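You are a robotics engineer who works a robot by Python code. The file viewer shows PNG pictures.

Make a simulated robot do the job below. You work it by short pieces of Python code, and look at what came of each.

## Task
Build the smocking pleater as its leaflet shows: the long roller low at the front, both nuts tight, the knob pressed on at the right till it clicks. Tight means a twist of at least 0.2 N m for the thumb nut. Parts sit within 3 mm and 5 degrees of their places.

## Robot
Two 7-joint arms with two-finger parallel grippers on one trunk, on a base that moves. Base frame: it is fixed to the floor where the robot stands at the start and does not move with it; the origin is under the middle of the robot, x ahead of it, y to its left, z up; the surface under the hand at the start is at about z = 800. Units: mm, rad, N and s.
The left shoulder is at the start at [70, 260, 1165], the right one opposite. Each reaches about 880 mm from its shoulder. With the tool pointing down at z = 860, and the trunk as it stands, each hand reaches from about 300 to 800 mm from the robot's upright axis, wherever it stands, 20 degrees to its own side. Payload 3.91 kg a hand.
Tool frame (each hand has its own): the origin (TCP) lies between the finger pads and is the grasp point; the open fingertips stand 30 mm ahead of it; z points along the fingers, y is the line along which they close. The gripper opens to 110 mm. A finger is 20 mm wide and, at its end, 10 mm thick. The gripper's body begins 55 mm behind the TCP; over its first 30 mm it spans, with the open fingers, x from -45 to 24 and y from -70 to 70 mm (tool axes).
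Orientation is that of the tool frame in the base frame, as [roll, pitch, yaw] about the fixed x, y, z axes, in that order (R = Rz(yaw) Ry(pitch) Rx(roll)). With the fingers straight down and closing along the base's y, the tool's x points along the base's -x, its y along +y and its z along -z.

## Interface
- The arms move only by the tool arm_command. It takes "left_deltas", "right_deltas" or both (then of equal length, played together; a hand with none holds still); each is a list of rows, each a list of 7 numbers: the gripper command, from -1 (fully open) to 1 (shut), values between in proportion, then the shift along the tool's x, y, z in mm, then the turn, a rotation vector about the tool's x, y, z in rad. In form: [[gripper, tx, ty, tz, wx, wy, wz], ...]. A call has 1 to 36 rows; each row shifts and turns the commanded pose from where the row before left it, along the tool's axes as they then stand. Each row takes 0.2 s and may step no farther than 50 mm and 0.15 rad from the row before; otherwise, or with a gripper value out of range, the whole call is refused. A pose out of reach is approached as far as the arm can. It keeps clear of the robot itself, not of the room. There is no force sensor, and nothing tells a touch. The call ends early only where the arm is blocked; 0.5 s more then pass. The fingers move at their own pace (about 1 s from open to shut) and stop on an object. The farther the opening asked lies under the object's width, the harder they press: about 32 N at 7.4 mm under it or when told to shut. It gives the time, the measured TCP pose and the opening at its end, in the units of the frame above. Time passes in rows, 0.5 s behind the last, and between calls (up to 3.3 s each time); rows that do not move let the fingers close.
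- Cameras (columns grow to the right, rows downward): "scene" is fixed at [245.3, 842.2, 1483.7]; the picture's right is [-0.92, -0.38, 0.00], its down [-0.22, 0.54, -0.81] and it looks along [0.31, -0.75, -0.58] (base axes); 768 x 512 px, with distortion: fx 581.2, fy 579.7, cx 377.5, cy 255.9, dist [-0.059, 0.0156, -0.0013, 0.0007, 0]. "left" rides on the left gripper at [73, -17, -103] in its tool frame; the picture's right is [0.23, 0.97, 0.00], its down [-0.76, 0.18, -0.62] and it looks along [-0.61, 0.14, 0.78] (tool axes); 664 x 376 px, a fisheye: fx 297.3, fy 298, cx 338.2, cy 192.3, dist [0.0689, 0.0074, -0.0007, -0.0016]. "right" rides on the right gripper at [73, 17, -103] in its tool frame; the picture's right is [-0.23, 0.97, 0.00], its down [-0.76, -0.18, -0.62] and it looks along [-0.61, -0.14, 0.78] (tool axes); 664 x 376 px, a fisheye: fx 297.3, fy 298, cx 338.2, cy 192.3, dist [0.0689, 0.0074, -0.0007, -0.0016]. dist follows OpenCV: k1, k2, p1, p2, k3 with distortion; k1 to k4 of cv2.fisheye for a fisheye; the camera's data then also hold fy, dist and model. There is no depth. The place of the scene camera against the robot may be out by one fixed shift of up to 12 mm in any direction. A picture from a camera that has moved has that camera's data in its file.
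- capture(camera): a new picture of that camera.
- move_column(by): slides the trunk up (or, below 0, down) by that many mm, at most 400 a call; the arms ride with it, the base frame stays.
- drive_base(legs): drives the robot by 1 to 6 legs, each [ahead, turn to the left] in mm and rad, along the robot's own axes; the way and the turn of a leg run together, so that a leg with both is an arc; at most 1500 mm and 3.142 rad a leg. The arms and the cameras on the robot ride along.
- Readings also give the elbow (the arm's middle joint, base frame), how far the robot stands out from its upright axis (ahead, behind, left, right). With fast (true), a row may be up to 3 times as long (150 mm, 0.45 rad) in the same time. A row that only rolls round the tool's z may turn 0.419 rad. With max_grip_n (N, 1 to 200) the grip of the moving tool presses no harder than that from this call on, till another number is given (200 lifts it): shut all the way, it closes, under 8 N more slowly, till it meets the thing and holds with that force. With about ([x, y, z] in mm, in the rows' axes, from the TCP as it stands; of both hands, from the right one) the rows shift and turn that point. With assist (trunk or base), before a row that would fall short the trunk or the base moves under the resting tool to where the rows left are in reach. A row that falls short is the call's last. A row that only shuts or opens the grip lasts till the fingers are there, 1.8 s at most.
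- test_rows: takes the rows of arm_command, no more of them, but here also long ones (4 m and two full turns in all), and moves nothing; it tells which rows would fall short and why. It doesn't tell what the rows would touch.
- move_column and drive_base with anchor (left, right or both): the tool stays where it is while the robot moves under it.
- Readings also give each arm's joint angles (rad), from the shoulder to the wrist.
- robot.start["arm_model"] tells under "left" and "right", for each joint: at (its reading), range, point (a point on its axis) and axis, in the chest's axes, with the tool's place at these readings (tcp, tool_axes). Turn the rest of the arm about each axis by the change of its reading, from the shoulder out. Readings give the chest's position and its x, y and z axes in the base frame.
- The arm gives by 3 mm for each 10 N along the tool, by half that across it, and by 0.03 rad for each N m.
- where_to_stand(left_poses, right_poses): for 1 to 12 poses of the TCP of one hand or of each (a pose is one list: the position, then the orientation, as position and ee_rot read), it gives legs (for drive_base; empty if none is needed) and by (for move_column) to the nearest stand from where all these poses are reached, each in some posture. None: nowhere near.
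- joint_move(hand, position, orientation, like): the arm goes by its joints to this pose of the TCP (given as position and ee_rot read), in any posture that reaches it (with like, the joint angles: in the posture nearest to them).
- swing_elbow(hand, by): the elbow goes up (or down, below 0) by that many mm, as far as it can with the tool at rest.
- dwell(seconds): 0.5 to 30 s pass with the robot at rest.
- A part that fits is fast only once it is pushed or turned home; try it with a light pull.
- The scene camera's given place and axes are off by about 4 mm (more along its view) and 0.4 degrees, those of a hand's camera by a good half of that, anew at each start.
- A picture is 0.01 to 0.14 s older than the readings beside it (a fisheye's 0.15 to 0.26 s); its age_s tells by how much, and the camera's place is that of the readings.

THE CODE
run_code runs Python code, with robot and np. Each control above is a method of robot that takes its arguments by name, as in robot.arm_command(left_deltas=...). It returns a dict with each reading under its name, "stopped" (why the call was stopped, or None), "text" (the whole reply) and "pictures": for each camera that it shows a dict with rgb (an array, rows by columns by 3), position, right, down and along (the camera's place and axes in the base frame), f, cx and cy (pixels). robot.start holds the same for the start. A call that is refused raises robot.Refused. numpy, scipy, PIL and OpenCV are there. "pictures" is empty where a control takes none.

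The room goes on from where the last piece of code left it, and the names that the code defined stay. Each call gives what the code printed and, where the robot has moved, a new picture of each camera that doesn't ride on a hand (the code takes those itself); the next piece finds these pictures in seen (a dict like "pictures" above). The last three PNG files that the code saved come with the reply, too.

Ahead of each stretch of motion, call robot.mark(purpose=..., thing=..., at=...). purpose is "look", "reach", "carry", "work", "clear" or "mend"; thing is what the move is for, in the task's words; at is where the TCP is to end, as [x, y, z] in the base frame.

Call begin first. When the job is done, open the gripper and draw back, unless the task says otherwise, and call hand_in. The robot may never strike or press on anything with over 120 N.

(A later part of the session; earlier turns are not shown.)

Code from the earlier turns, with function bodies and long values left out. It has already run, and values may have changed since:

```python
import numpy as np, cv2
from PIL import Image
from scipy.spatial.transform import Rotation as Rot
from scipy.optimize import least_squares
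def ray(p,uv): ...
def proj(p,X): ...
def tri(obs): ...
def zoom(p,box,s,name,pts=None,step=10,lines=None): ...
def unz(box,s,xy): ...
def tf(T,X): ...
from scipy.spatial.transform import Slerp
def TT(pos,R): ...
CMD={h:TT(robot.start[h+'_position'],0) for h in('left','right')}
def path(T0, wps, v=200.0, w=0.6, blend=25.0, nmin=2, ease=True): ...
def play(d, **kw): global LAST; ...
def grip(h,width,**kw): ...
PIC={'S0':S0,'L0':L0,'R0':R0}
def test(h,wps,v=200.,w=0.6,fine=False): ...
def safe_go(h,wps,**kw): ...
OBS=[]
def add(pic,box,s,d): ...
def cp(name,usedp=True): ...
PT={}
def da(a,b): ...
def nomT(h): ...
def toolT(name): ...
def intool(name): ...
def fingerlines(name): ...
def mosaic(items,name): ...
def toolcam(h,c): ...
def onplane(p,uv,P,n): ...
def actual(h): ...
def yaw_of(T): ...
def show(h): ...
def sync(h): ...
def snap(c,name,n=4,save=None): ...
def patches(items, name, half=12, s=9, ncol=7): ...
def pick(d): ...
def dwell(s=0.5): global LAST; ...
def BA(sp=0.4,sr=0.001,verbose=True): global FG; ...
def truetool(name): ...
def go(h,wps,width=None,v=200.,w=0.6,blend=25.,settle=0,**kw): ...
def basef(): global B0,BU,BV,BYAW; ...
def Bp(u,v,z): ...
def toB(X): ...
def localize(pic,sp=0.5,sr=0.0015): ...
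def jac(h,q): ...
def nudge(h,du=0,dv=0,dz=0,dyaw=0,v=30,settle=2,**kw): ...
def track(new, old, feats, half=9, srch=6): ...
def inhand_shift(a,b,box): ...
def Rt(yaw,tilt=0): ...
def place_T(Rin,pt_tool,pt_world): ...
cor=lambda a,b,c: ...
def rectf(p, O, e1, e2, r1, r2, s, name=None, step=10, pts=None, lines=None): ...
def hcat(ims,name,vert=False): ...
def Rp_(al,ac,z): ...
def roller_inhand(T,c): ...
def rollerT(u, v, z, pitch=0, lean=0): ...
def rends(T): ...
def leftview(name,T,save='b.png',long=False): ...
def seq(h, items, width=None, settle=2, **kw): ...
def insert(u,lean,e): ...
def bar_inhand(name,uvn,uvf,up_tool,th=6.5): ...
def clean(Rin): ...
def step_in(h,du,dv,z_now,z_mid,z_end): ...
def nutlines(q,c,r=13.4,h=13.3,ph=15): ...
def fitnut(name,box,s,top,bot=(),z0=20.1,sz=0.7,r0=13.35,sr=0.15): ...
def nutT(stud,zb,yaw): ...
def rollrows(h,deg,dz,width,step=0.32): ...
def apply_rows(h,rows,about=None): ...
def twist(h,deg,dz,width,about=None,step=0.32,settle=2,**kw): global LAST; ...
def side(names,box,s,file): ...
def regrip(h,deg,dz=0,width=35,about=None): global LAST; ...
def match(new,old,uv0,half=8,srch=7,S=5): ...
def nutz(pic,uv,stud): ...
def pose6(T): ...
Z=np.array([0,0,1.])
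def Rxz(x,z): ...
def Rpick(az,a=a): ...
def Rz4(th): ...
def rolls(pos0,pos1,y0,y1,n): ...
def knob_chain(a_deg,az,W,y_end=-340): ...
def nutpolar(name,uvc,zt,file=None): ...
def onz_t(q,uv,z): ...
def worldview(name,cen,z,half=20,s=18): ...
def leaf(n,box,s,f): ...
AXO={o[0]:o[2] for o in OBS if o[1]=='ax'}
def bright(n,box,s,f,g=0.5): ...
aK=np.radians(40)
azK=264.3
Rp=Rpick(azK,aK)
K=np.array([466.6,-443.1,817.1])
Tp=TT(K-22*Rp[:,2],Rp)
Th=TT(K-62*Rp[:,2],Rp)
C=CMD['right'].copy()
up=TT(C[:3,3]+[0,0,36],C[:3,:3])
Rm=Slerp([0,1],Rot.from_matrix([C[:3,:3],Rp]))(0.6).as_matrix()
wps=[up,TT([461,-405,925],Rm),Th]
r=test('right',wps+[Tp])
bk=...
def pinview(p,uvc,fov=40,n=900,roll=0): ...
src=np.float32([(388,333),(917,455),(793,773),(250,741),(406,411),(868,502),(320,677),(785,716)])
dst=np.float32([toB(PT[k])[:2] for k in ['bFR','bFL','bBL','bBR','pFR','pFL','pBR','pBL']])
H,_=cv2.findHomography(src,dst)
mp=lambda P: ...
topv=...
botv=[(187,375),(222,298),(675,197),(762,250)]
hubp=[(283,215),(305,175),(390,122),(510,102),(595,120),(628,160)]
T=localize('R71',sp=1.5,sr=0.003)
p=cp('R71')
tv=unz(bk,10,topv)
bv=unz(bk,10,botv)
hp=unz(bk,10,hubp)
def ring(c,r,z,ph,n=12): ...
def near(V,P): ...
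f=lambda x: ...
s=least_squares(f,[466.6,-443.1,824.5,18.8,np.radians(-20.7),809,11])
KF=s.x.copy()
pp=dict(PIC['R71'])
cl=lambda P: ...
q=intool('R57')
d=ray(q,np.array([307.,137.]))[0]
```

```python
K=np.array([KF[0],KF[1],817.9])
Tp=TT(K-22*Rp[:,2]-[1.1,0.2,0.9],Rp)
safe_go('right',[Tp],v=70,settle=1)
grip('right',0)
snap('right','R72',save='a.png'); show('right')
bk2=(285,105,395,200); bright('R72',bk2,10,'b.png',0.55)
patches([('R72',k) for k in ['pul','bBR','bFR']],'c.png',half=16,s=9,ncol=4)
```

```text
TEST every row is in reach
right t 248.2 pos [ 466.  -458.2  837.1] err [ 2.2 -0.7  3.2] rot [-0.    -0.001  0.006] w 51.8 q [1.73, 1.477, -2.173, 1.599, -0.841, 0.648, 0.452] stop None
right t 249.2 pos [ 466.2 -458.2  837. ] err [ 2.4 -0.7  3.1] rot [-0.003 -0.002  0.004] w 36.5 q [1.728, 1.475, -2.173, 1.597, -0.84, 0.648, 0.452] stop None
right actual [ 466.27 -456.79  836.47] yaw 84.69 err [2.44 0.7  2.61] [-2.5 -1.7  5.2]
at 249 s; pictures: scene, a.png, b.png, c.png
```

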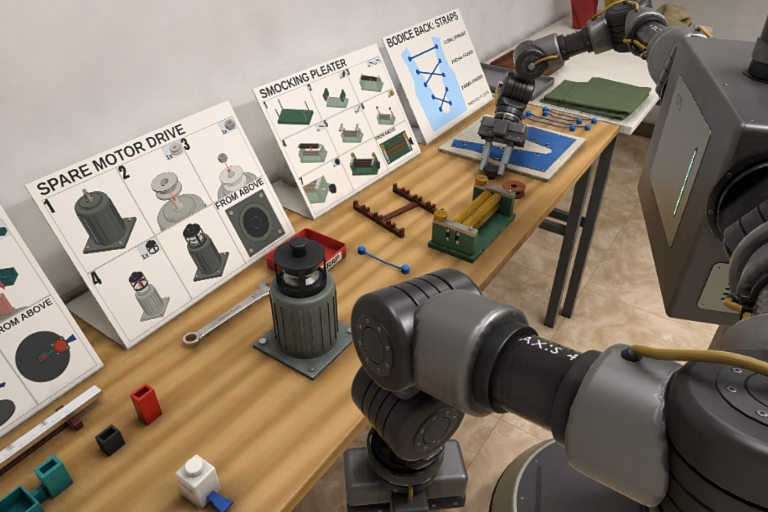

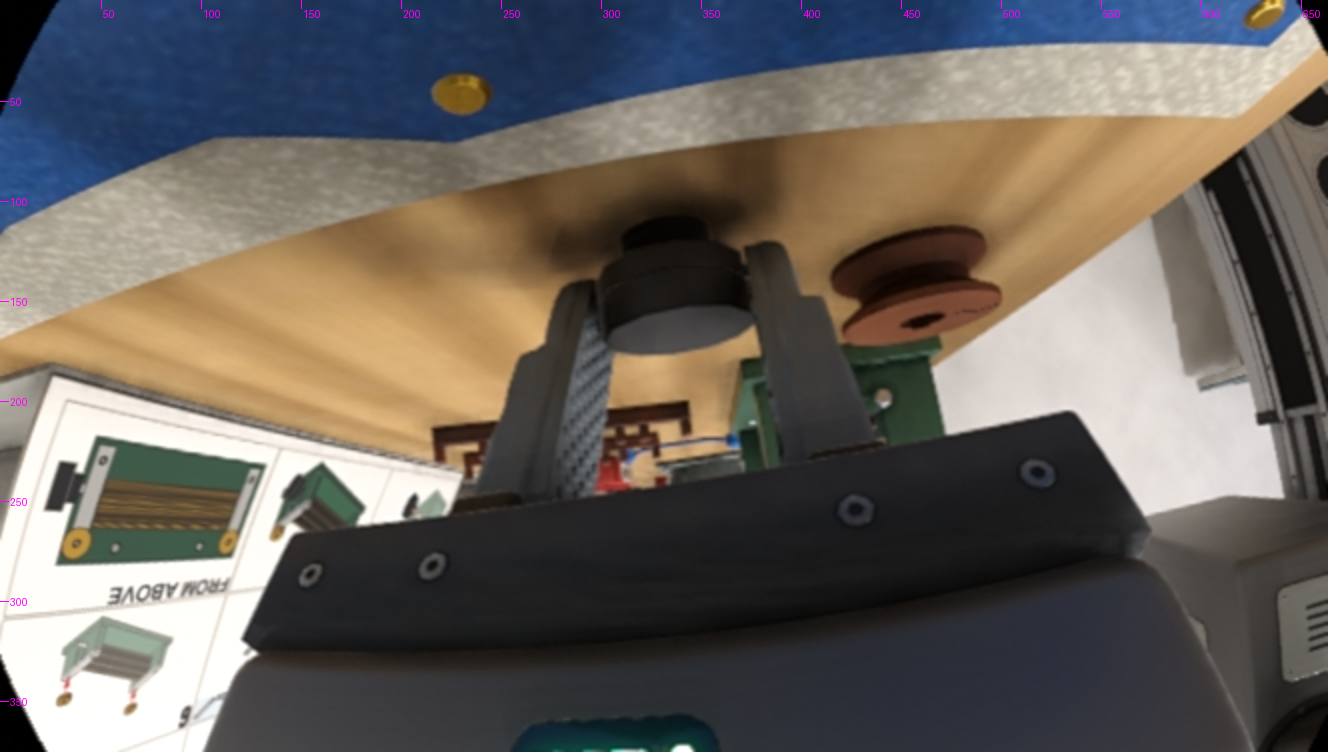

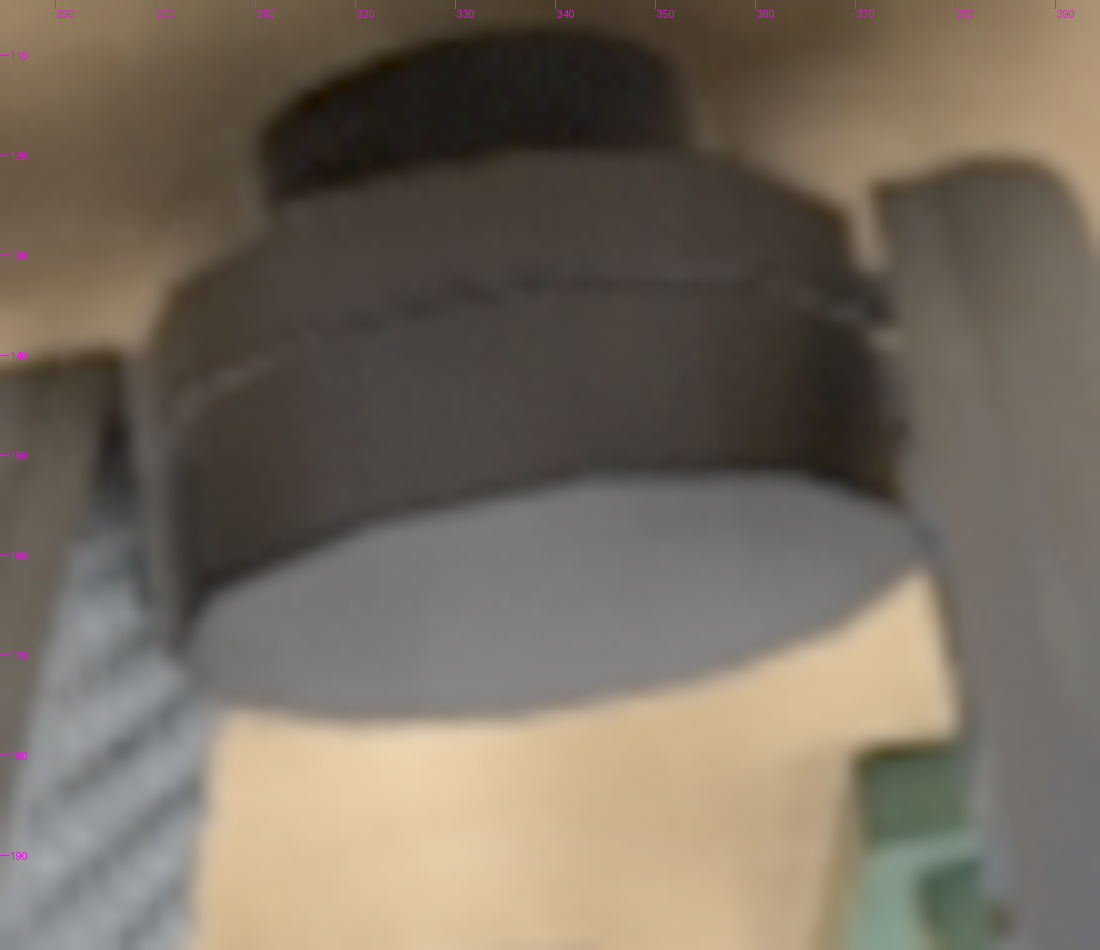

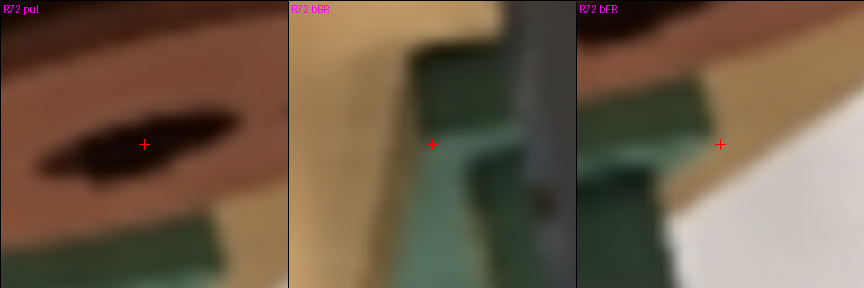

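```python
pick({('R72','pul'):(138,144),('R72','bBR'):(420,137),('R72','bFR'):(717,136)})
patches([('R72','ax')],'c.png',half=12,s=14,ncol=1)
T72=localize('R72',sp=1.5,sr=0.003)
p=cp('R72')
topv=[(180,660),(222,707),(345,728),(522,715),(705,680),(848,625),(925,565),(912,508),(800,474),(598,476),(378,520),(218,590)]
botv=[(172,295),(318,196),(530,147),(718,152),(848,212)]
hubp=[(260,140),(320,85),(430,45),(540,30),(620,38),(672,72)]
tv=unz(bk2,10,topv); bv=unz(bk2,10,botv); hp=unz(bk2,10,hubp)
f=lambda x:np.r_[near(proj(p,ring(x,x[3],x[2],x[4])),tv)/.6,near(proj(p,ring(x,x[3],x[2]-x[5],x[4])),bv)/.8,near(proj(p,ring(x,x[6],x[2]-x[7],0,720)),hp)/.5,(x[3]-18.5)/.15,(x[6]-11.05)/.15,(x[5]-15.1)/.3,(x[7]-25.3)/.3,(x[0]-KF[0])/1.5,(x[1]-KF[1])/.4]
s=least_squares(f,[KF[0],KF[1],KF[2],KF[3],KF[4],15,11,25.3]); print(s.x,np.degrees(s.x[4]),s.cost); K2=s.x.copy()
pp=dict(PIC['R72']); pp['rgb']=np.clip(255*(pp['rgb']/255.)**.55,0,255).astype(np.uint8)
zoom(pp,bk2,10,'b.png',lines=[cl(proj(p,ring(K2,K2[3],K2[2],K2[4]))),cl(proj(p,ring(K2,K2[3],K2[2]-K2[5],K2[4]))),cl(proj(p,ring(K2,K2[6],K2[2]-K2[7],0,48)))])
# knob frame: origin hub tip, z along the hole's opening direction (down now)
Kw=TT([K2[0],K2[1],K2[2]-K2[7]],Rxz(np.array([np.cos(K2[4]),np.sin(K2[4]),0]),-Z))
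KT=np.linalg.inv(T72)@Kw; print(KT.round(3))
print('grip centre in tool',tf(KT,np.array([[0,0,-17.7]])))
```

```text
R72 dp [-0.62  1.07 -0.69] [ 4.  -0.9  0.4] rms 0.28
[ 466.431 -443.114  825.658   18.425   -0.35    15.151   11.038   25.169] -20.034624432981815 18.603892393527886
[[ 0.195  0.74   0.644 13.503]
 [-0.967  0.253  0.002  0.466]
 [-0.161 -0.624  0.765 35.429]
 [ 0.     0.     0.     1.   ]]
grip centre in tool [[ 2.102  0.423 21.89 ]]
at 249 s; pictures: c.png, b.png
```

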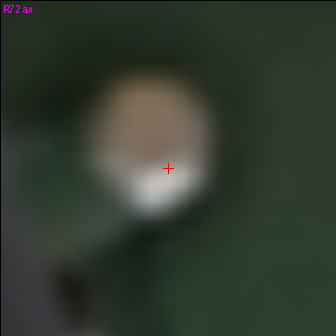

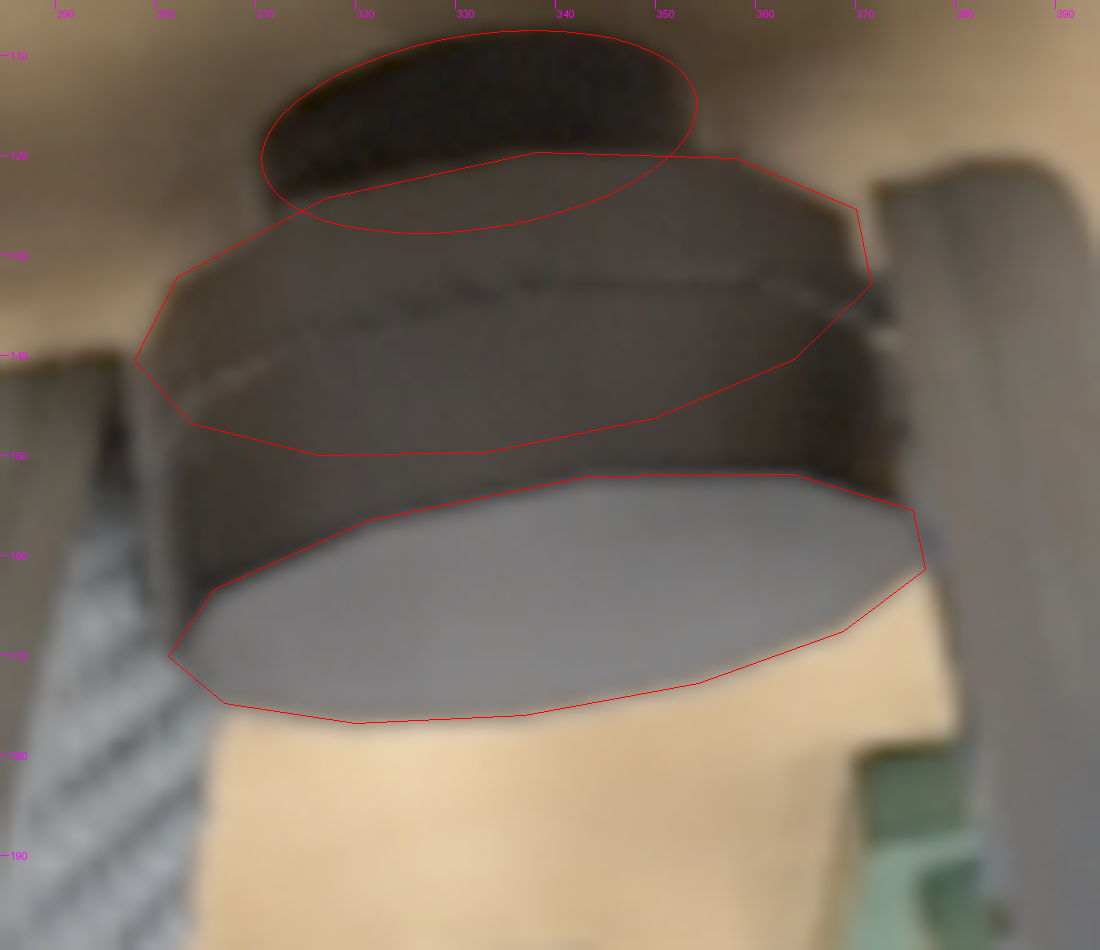

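```python
pick({('R72','ax'):(152,130)}); o=[x for x in OBS if x[0]=='R72' and x[1]=='ax'][0]; AXO['R72']=o[2]; OBS[:]=[x for x in OBS if x[1]!='ax']
X,e=tri([(cp(n),uv) for n,uv in AXO.items()]); print(toB(X),dict(zip(AXO,e))); PT['ax']=X; AXB=toB(X)
kax=KT[:3,2]; ktip=KT[:3,3]
yk=np.array([0,1.,0]); yk=yk-kax*(yk@kax); yk/=np.linalg.norm(yk)
Rk=np.c_[BU,BV,Z]@np.c_[yk,kax,np.cross(yk,kax)].T; print(np.linalg.det(Rk),Rk.round(3))
OFF=np.array([-1.5,-0.3,-1.5])
def knobT(u,v,z,off=OFF): return TT(Bp(u,v,z)-Rk@ktip+off,Rk)
C=CMD['right'].copy()
Rr=lambda R,d:R@Rot.from_euler('z',d,degrees=True).as_matrix()
Rend=Rr(Rk,180)   # final frame rolled back to the pick's side
sl=Slerp([0,1],Rot.from_matrix([C[:3,:3],Rend]))
W3=knobT(AXB[0],-136,853); W4=knobT(AXB[0],-124,AXB[2])
p1=C[:3,3]+[0,0,32]
wps=[TT(p1,C[:3,:3]),TT(p1+(W3[:3,3]-p1)*.33+[0,0,22],Rr(sl(.33).as_matrix(),-60)),TT(p1+(W3[:3,3]-p1)*.67+[0,0,24],Rr(sl(.67).as_matrix(),-120)),W3,W4]
Ts=path(C,wps,v=80,w=0.68,blend=12)
print(len(Ts),np.array([toB(tf(T,ktip[None])[0]) for T in Ts[::2]]).round(0).tolist())
r=test('right',wps+[knobT(AXB[0],-92,AXB[2])])
if 'every row' in r['text']:
    robot.mark(purpose='carry',thing='knob',at=[float(x) for x in W4[:3,3]])
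    play({'right':(Ts+[Ts[-1]]*2,0)})
    snap('right','R73',save='a.png'); show('right')
    bright('R73',(270,50,400,200),7,'b.png',0.6)
    patches([('R73',k) for k in ['ax','pFR','pBR','bBR','bFR','sR','sL']],'c.png',half=14,s=8,ncol=7)
```

```text
[ -10.396 -116.113  831.657] {'R69': array([-0.2, -0.8]), 'R70': array([-0.2, -0.8]), 'R67': array([ 0.7, -0.3]), 'R61': array([ 0.6, -0.2]), 'R58': array([ 0.2, -0.2]), 'R60': array([ 0.3, -0.4]), 'R53': array([ 0.2, -0.7]), 'R72': array([0.2, 0.9])}
1.0000000000000007 [[ 0.137  0.977  0.162]
 [ 0.629 -0.212  0.748]
 [ 0.765  0.    -0.644]]
29 [[76.0, -247.0, 803.0], [75.0, -247.0, 827.0], [72.0, -239.0, 836.0], [68.0, -230.0, 842.0], [63.0, -220.0, 849.0], [57.0, -210.0, 856.0], [51.0, -200.0, 860.0], [44.0, -189.0, 863.0], [36.0, -179.0, 866.0], [27.0, -169.0, 868.0], [17.0, -160.0, 864.0], [7.0, -151.0, 860.0], [-4.0, -142.0, 855.0], [-12.0, -132.0, 844.0], [-12.0, -125.0, 830.0]]
TEST every row is in reach
right t 255.5 pos [ 398.1 -343.7  845. ] err [ 0.5 -2.3  2.4] rot [-0.006 -0.001  0.   ] w 36.5 q [1.527, 1.627, -2.105, 2.082, -0.466, 0.38, -2.368] stop None
right actual [ 399.42 -341.52  844.9 ] yaw -102.23 err [ 1.83 -0.11  2.25] [-3.2 -1.1 -1.8]
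at 256 s; pictures: scene, a.png, b.png, c.png
```

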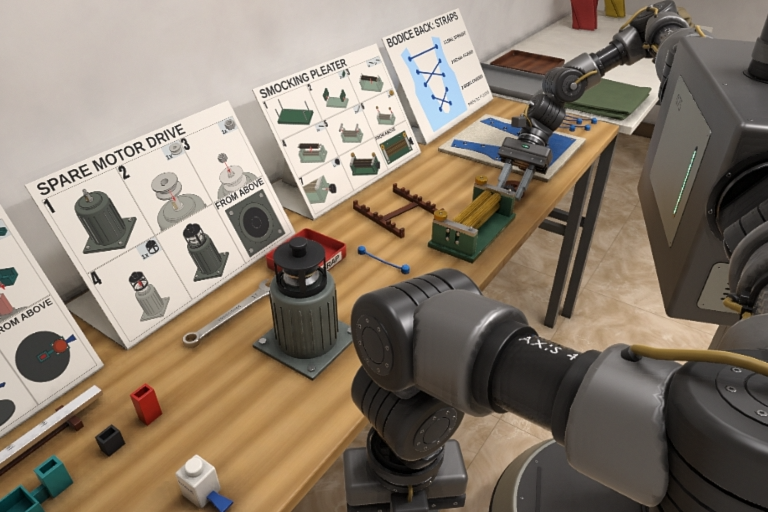

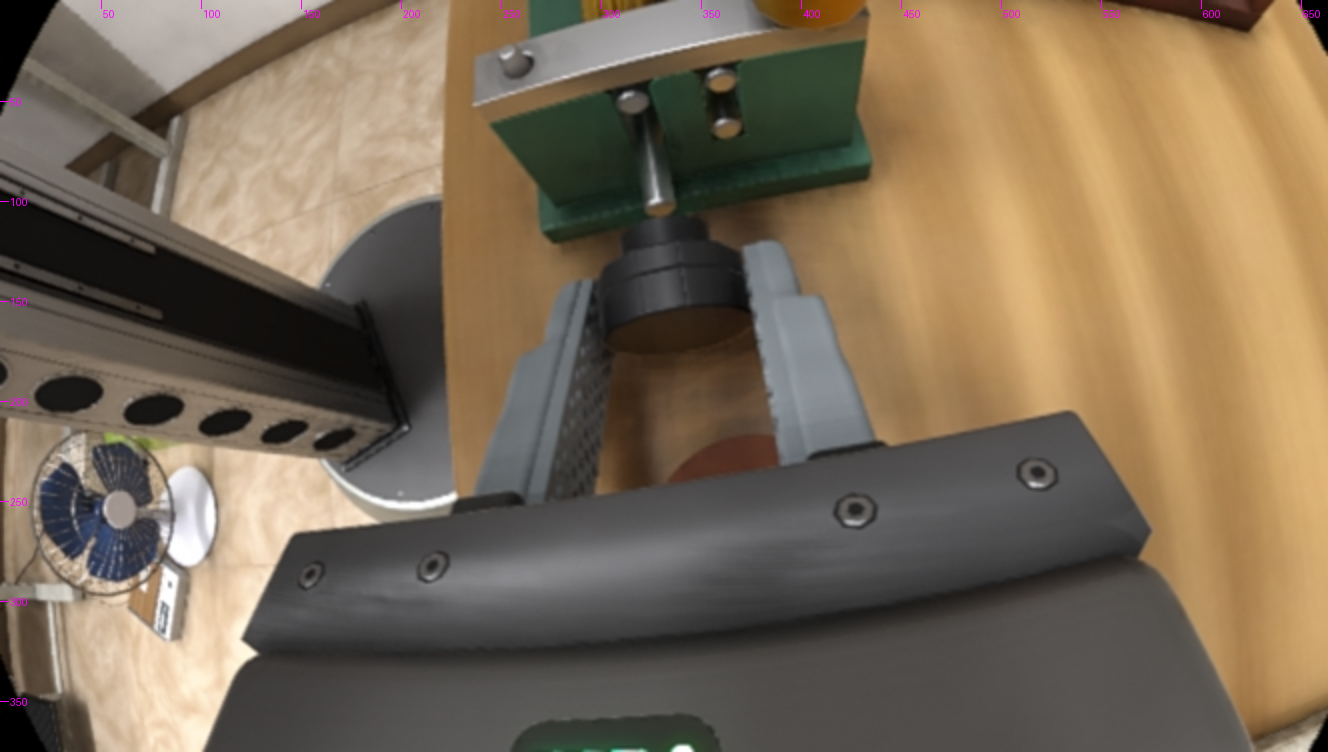

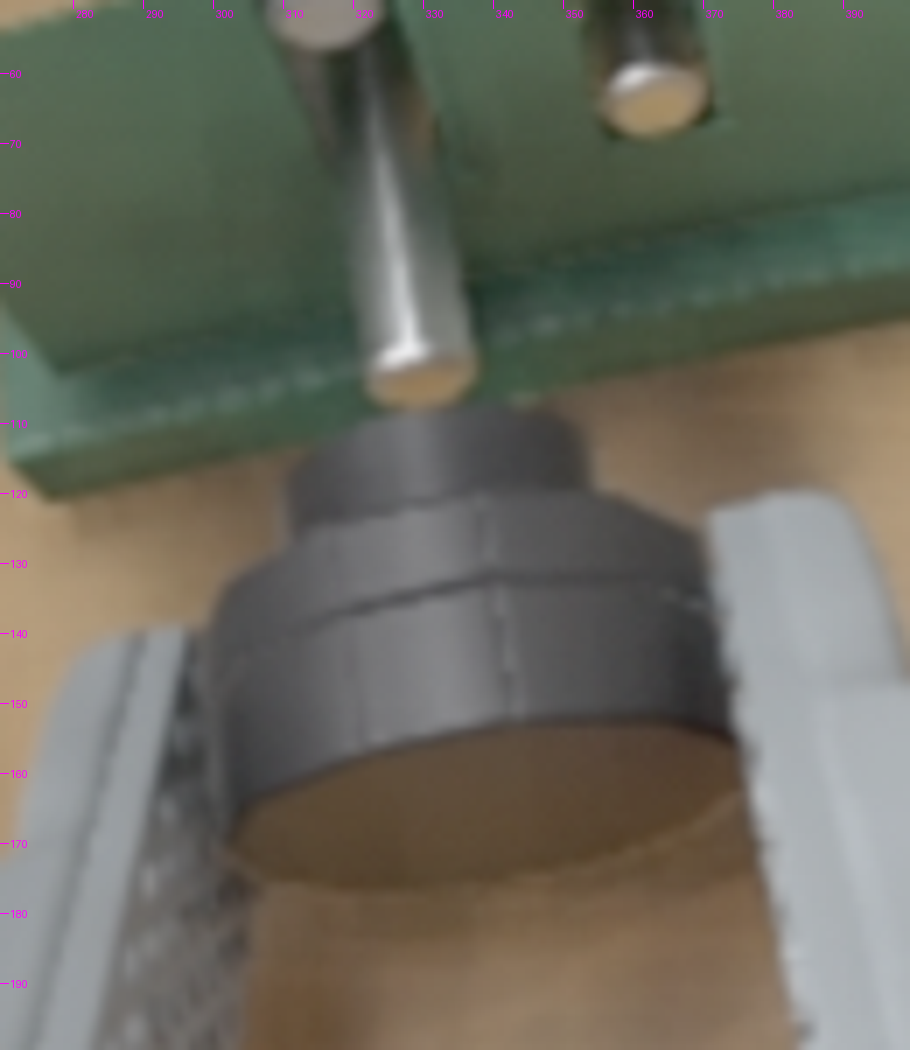

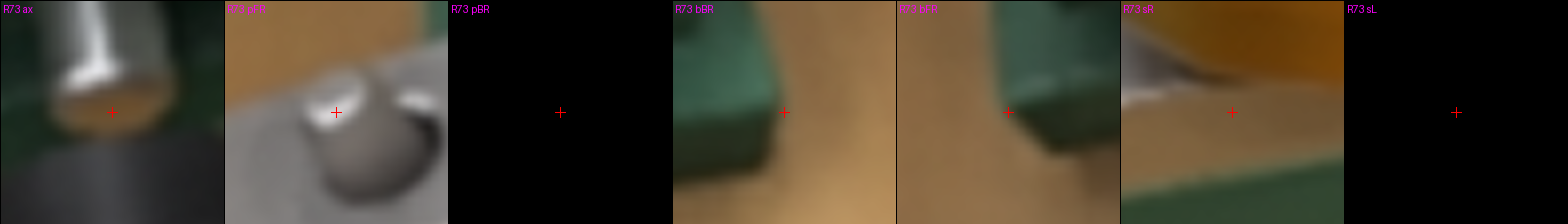

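```python
pick({('R73','pFR'):(333,102),('R73','bBR'):(778,108),('R73','bFR'):(1002,104),('R73','ax'):(114,106)})
o=[x for x in OBS if x[0]=='R73' and x[1]=='ax'][0]; AXO['R73']=o[2]; OBS[:]=[x for x in OBS if x[1]!='ax']
T73=localize('R73',sp=1.5,sr=0.003)
for sel in [list(AXO),['R72','R73'],['R69','R70','R73'],['R72','R69','R70','R73'],['R53','R67','R61','R58','R73']]:
    X,e=tri([(cp(n),AXO[n]) for n in sel]); print(sel,toB(X).round(2),np.round(e,1).tolist())
Kw=T73@KT; print('hub tip',toB(Kw[:3,3]),'axis',(Kw[:3,2]@BU).round(4),(Kw[:3,2]@BV).round(4),Kw[2,2].round(4))
q=intool('R73')
def kring(r,h,n=12): a=np.arange(n)*2*np.pi/n; return tf(KT,np.c_[r*np.cos(a),r*np.sin(a),np.full(n,-h)])
pp=dict(PIC['R73']); pp['rgb']=np.clip(255*(pp['rgb']/255.)**.55,0,255).astype(np.uint8)
def axring(v,z,u=-10.4,r=4): a=np.arange(36)*2*np.pi/36; return np.array([Bp(u+r*np.cos(t),v,z+r*np.sin(t)) for t in a])
zoom(pp,(285,55,395,200),8,'b.png',lines=[cl(proj(q,kring(18.42,25.17))),cl(proj(q,kring(18.42,10))),cl(proj(q,kring(11.04,0,48))),cl(proj(cp('R73'),axring(-116.1,831.5))),cl(proj(cp('R73'),axring(-97.5,831.5)))])
zoom(PIC['R72'],(395,155,485,225),11,'c.png',lines=[cl(proj(cp('R72'),axring(-116.1,831.5)))],pts=[proj(cp('R72'),PT[k])[0] for k in ['bFR','pul']])
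```

```text
R73 dp [-0.05 -0.6  -0.1 ] [-0.3 -2.2  1.5] rms 0.09
['R69', 'R70', 'R67', 'R61', 'R58', 'R60', 'R53', 'R72', 'R73'] [ -10.34 -116.14  831.58] [[-0.4, -0.9], [-0.3, -0.8], [0.7, -0.3], [0.6, -0.1], [0.2, -0.1], [0.3, -0.4], [0.2, -0.8], [0.1, 0.8], [-0.8, -0.2]]
['R72', 'R73'] [ -10.22 -116.    830.82] [[-0.2, 0.1], [-0.3, 0.2]]
['R69', 'R70', 'R73'] [ -10.51 -115.15  829.59] [[-0.6, -0.1], [0.0, 0.0], [-0.6, -0.0]]
['R72', 'R69', 'R70', 'R73'] [ -10.43 -115.53  830.68] [[-0.2, -0.0], [-0.4, -0.3], [-0.0, -0.2], [-0.8, -0.4]]
['R53', 'R67', 'R61', 'R58', 'R73'] [ -10.32 -116.28  832.17] [[0.4, -0.6], [0.3, -0.1], [0.2, 0.1], [-0.1, 0.2], [-1.0, -0.5]]
hub tip [  -9.618 -124.969  832.179] axis 0.0003 1.0 -0.0027
at 256 s; pictures: b.png, c.png
```

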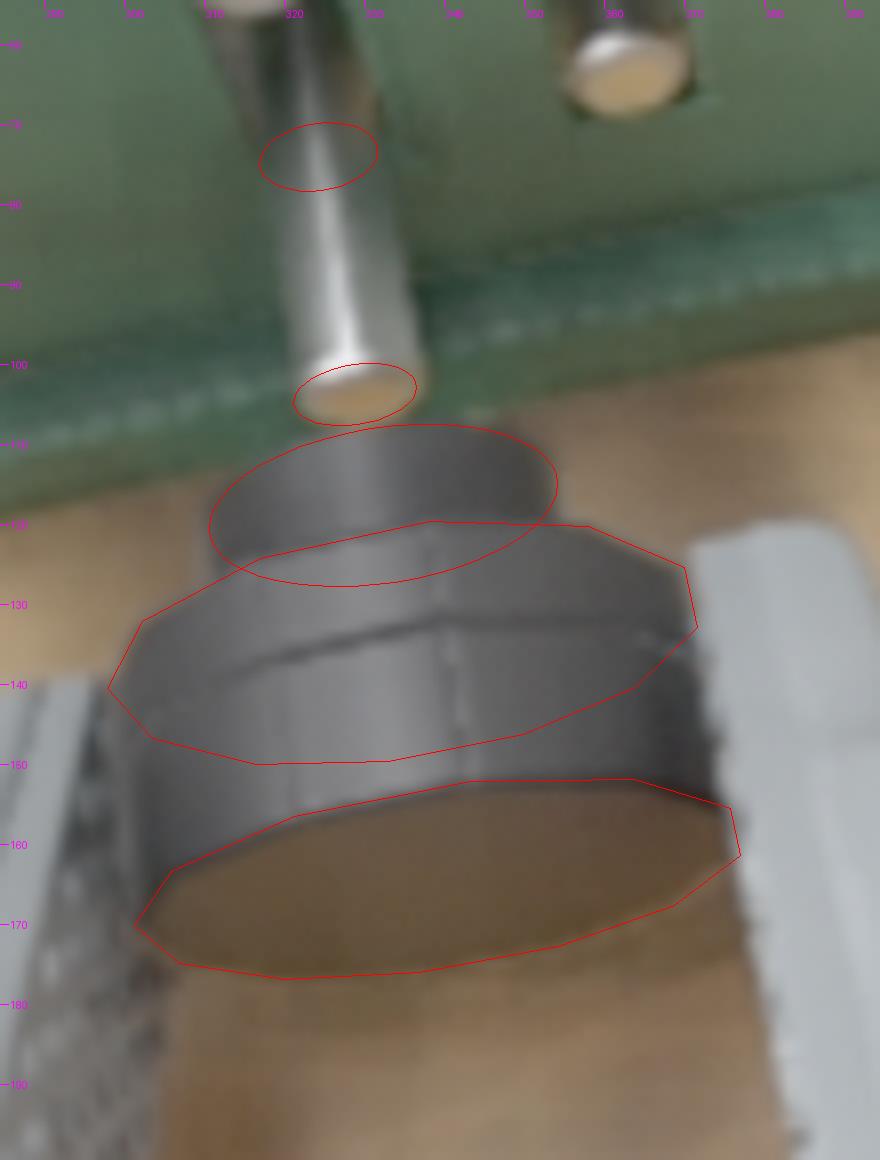

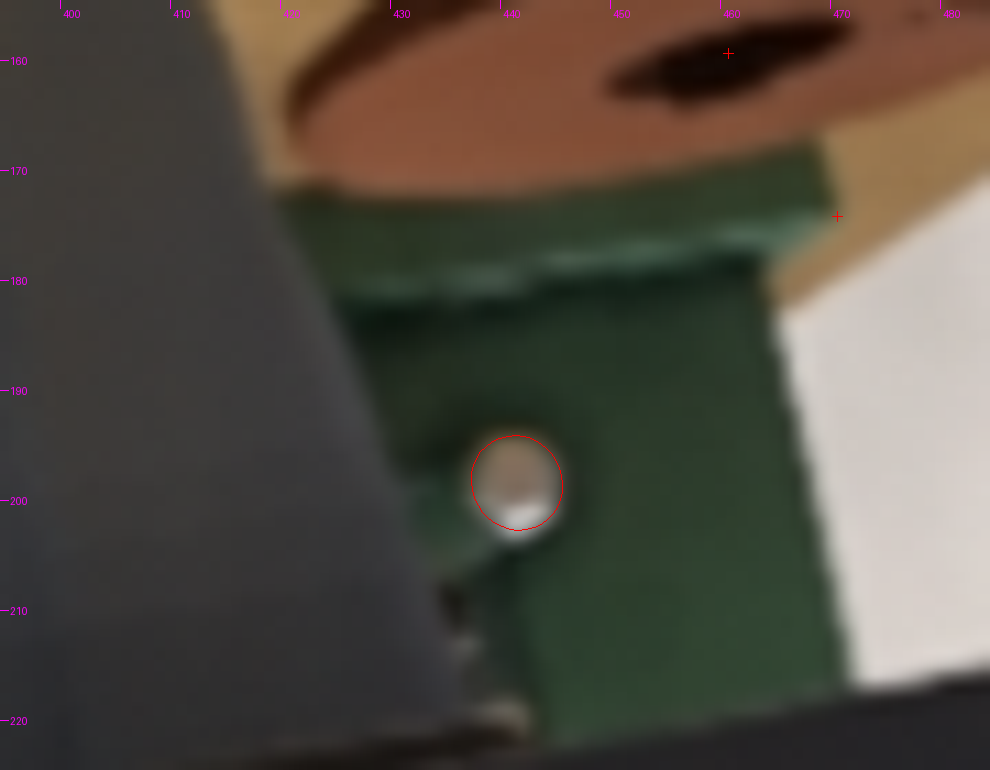

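```python
def hub(pic):
    Kw=truetool(pic)@KT; return toB(Kw[:3,3]).round(2),np.round([Kw[:3,2]@BU,Kw[2,2]],4)
def cmdhub(): return toB((CMD['right']@KT)[:3,3]).round(2)
print(cmdhub())
C=CMD['right'].copy()
a_=TT(C[:3,3]-0.45*BU+4.5*BV-1.1*Z,C[:3,:3]); b_=TT(a_[:3,3]+9.5*BV,C[:3,:3])
robot.mark(purpose='work',thing='knob',at=[float(x) for x in b_[:3,3]+11*BV])
seq('right',[(a_,2),(a_,1),(b_,4)],settle=2)
snap('right','R74',save='a.png'); show('right')
track('R74','R73',['pFR','bBR','bFR']); localize('R74',sp=1.5,sr=0.003); print(hub('R74'),cmdhub())
print(inhand_shift('R73','R74',(305,125,368,160)))
side(['R73','R74'],(285,45,395,190),6,'b.png')
```

```text
[ -11.8  -124.61  830.16]
right t 257.4 pos [ 400.7 -335.4  844.1] err [ 0.5 -7.8  2.6] rot [-0.006 -0.001 -0.008] w 36.5 q [1.517, 1.607, -2.107, 2.1, -0.443, 0.347, -2.344] stop None
right actual [ 400.04 -332.93  842.61] yaw -102.44 err [-0.11 -5.29  1.06] [-6.  -0.3 -5.2]
R74 dp [ 0.58 -1.12  0.76] [-0.5 -1.8 -0.2] rms 0.09
(array([  -9.95, -116.86,  830.63]), array([ 0.005, -0.006])) [ -12.25 -110.61  829.06]
in-hand shift px [0. 0.] 0.99
[0. 0.]
at 257 s; pictures: scene, a.png, b.png
```

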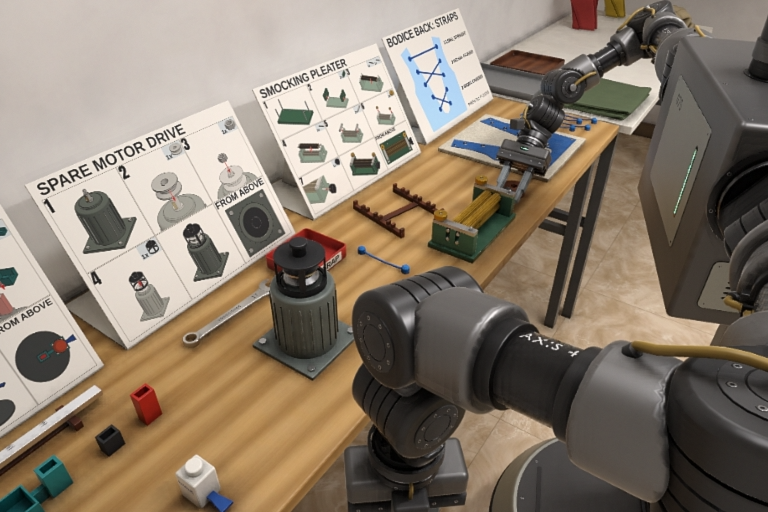

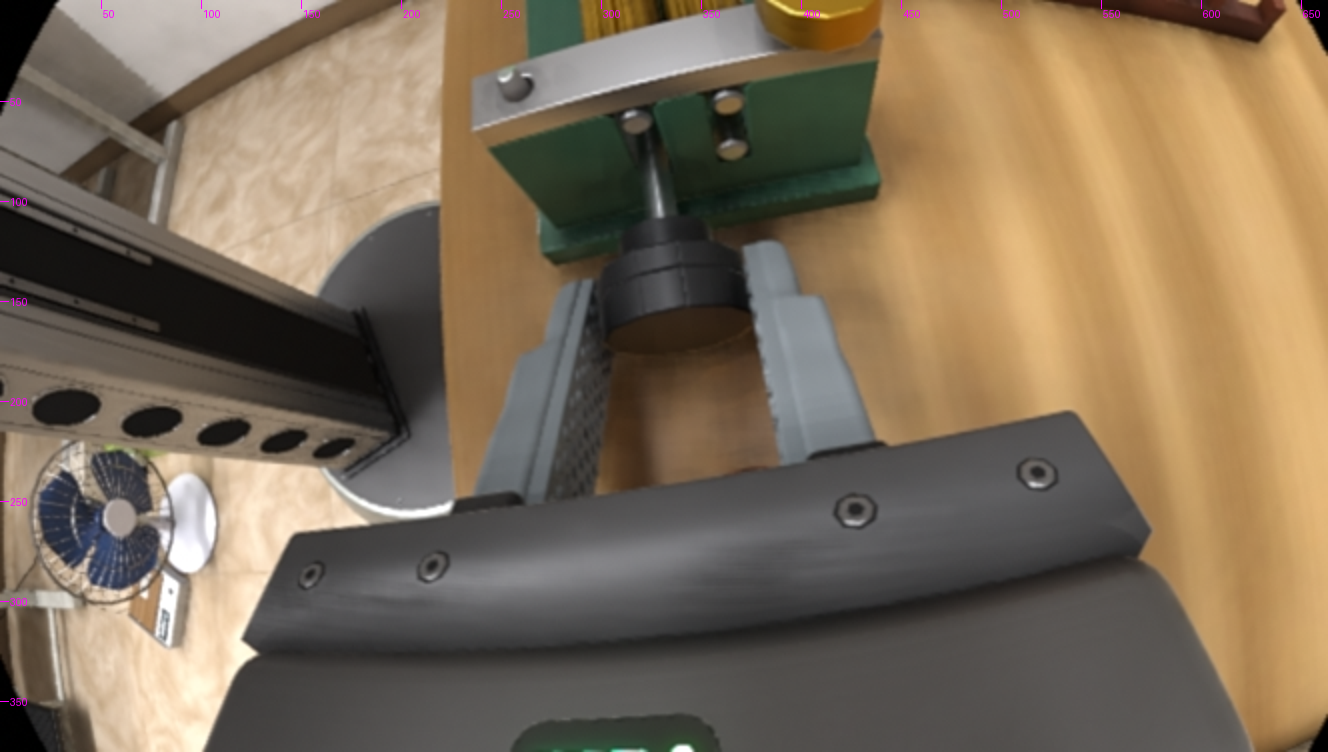

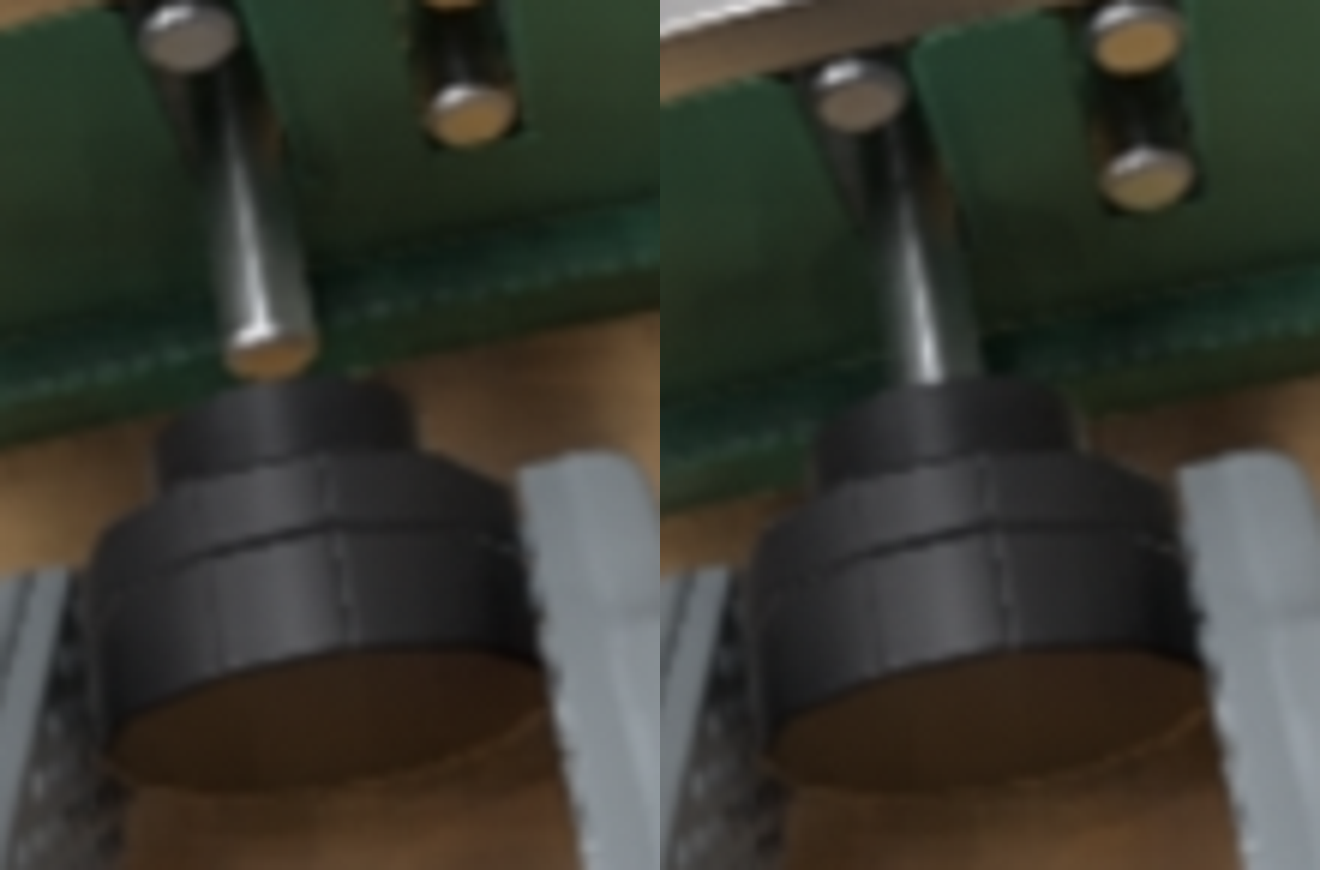

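```python
from scipy import ndimage as ndi
def lin(n): 
    g=PIC[n]['rgb'].astype(float)/255; return g
def edge_pts(n,P0,P1,nseg=5,span=3.5,ch=None):
    g=lin(n); g=g.mean(2) if ch is None else g@np.array(ch,float)
    d=(P1-P0)/np.linalg.norm(P1-P0); nrm=np.array([-d[1],d[0]]); out=[]
    for t in np.linspace(.25,.75,nseg):
        c=P0+(P1-P0)*t; s=np.arange(-span,span+.01,.1)
        v=ndi.map_coordinates(g,[c[1]+s*nrm[1],c[0]+s*nrm[0]],order=3); gr=np.abs(np.gradient(v))**2
        out.append(c+nrm*(s*gr).sum()/gr.sum())
    return np.array(out)
q=intool('R72')
V=proj(q,kring(18.42,25.17)); B=proj(q,kring(18.42,10.0)); Hh=proj(q,kring(11.04,0,24))
print(np.c_[V,B].round(1))
bright('R72',bk2,10,'a.png',1.0)
zoom(PIC['R73'],bk2,10,'b.png',pts=list(V)+list(B))
```

```text
[[301.3 170.1 297.9 140.6]
 [306.  163.4 302.3 132.2]
 [321.4 156.6 317.  124.3]
 [343.3 152.2 338.2 119.7]
 [363.8 151.9 358.1 120.3]
 [375.9 155.6 370.1 125.4]
 [377.  161.4 371.6 132.9]
 [368.8 167.6 363.9 140.4]
 [354.3 172.8 350.  146.4]
 [336.9 176.1 333.  149.7]
 [320.  176.9 316.4 150. ]
 [307.  174.9 303.6 146.9]]
at 257 s; pictures: a.png, b.png
```

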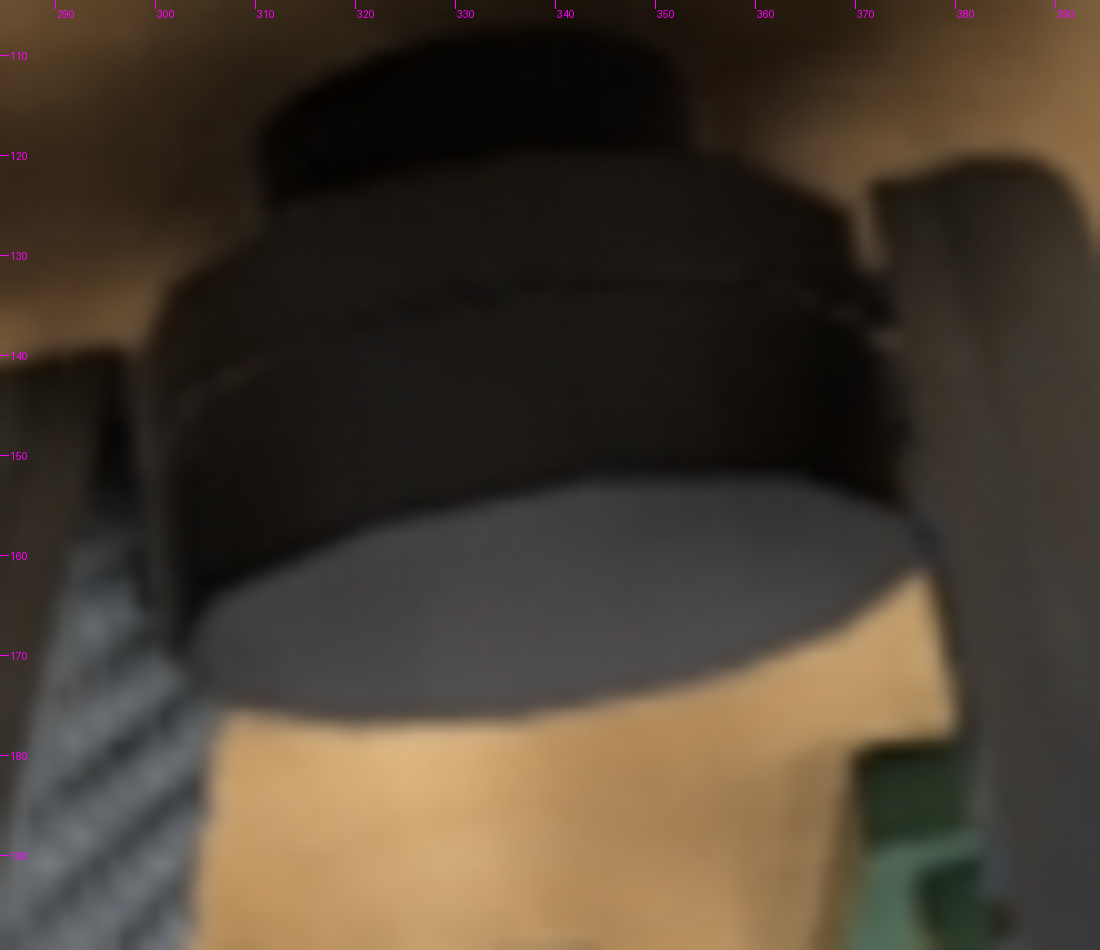

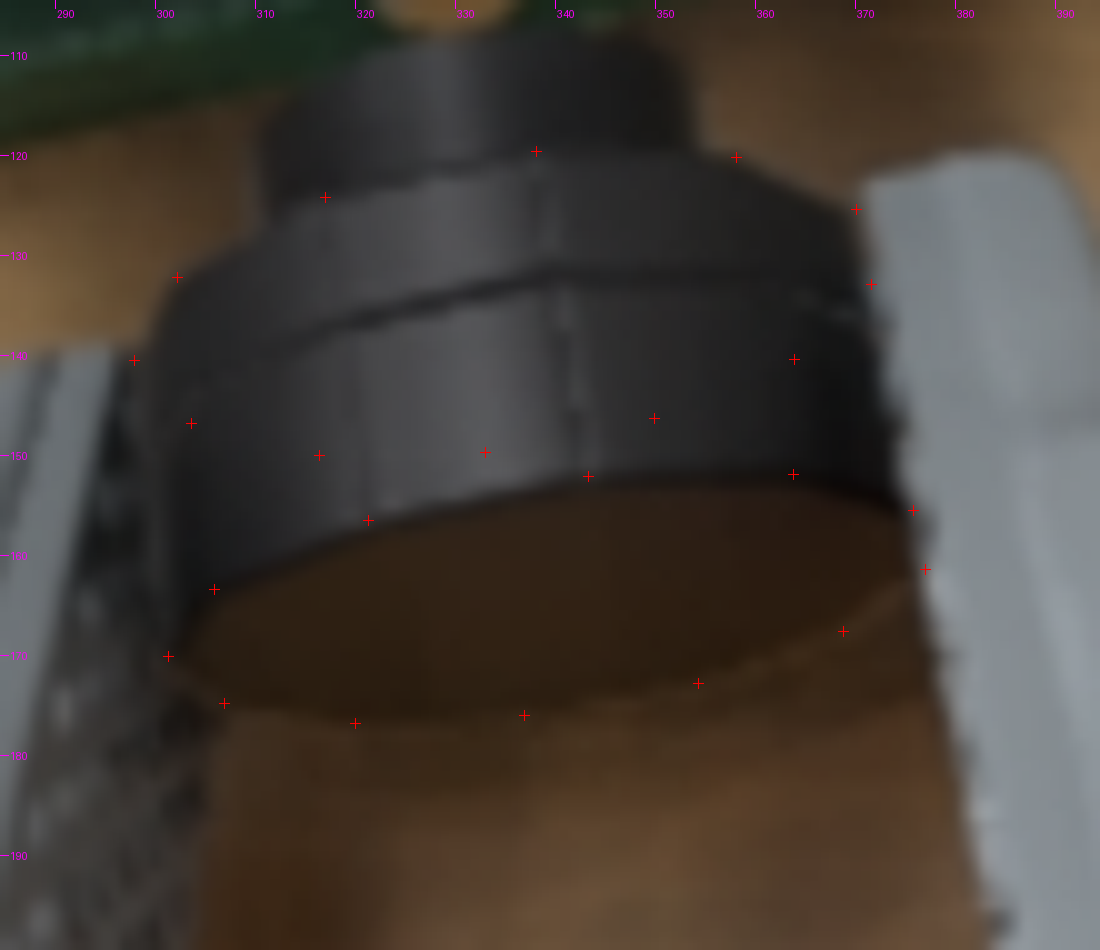

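```python
patches([('R55',k) for k in ['sL','sR','pFL','bBR','pul','pBL']],'a.png',half=14,s=8,ncol=6)
pick({('R55','sL'):(91,119),('R55','sR'):(315,121),('R55','pFL'):(543,123),('R55','bBR'):(762,112),('R55','pul'):(997,116),('R55','pBL'):(1206,125)}); localize('R55',sp=1.5,sr=0.003)
PT['gA'],e=tri([(cp('R72'),np.array([231,47.])),(cp('R71'),np.array([265,25.])),(cp('R67'),np.array([84,167.])),(cp('R55'),np.array([609,37.]))]); print(PT['gA'],e)
PT['gB'],e=tri([(cp('R72'),np.array([632,6.])),(cp('R67'),np.array([34,43.])),(cp('R55'),np.array([584,141.])),(cp('R58'),np.array([96,163.]))]); print(PT['gB'],e)
patches([(n,k) for k in ['gA','gB'] for n in ['R55','R58','R60','R61','R67','R71','R72']],'a.png',half=18,s=6,ncol=7)
patches([(n,'knob') for n in ['R55','R58','R61','R67']],'b.png',half=27,s=7,ncol=4)
```

```text
R55 dp [-0.49 -2.11 -1.38] [-1.2  0.4 -1.6] rms 0.24
[ 471.032 -525.574  813.972] [array([-1.8, -1.5]), array([2.8, 1.2]), array([-0.3, -0.1]), array([ 0. , -0.8])]
[ 353.502 -507.652  814.089] [array([2.1, 0.9]), array([-0.1, -0.4]), array([-0.2, -0.4]), array([0.4, 0.2])]
at 257 s; pictures: a.png, b.png
```

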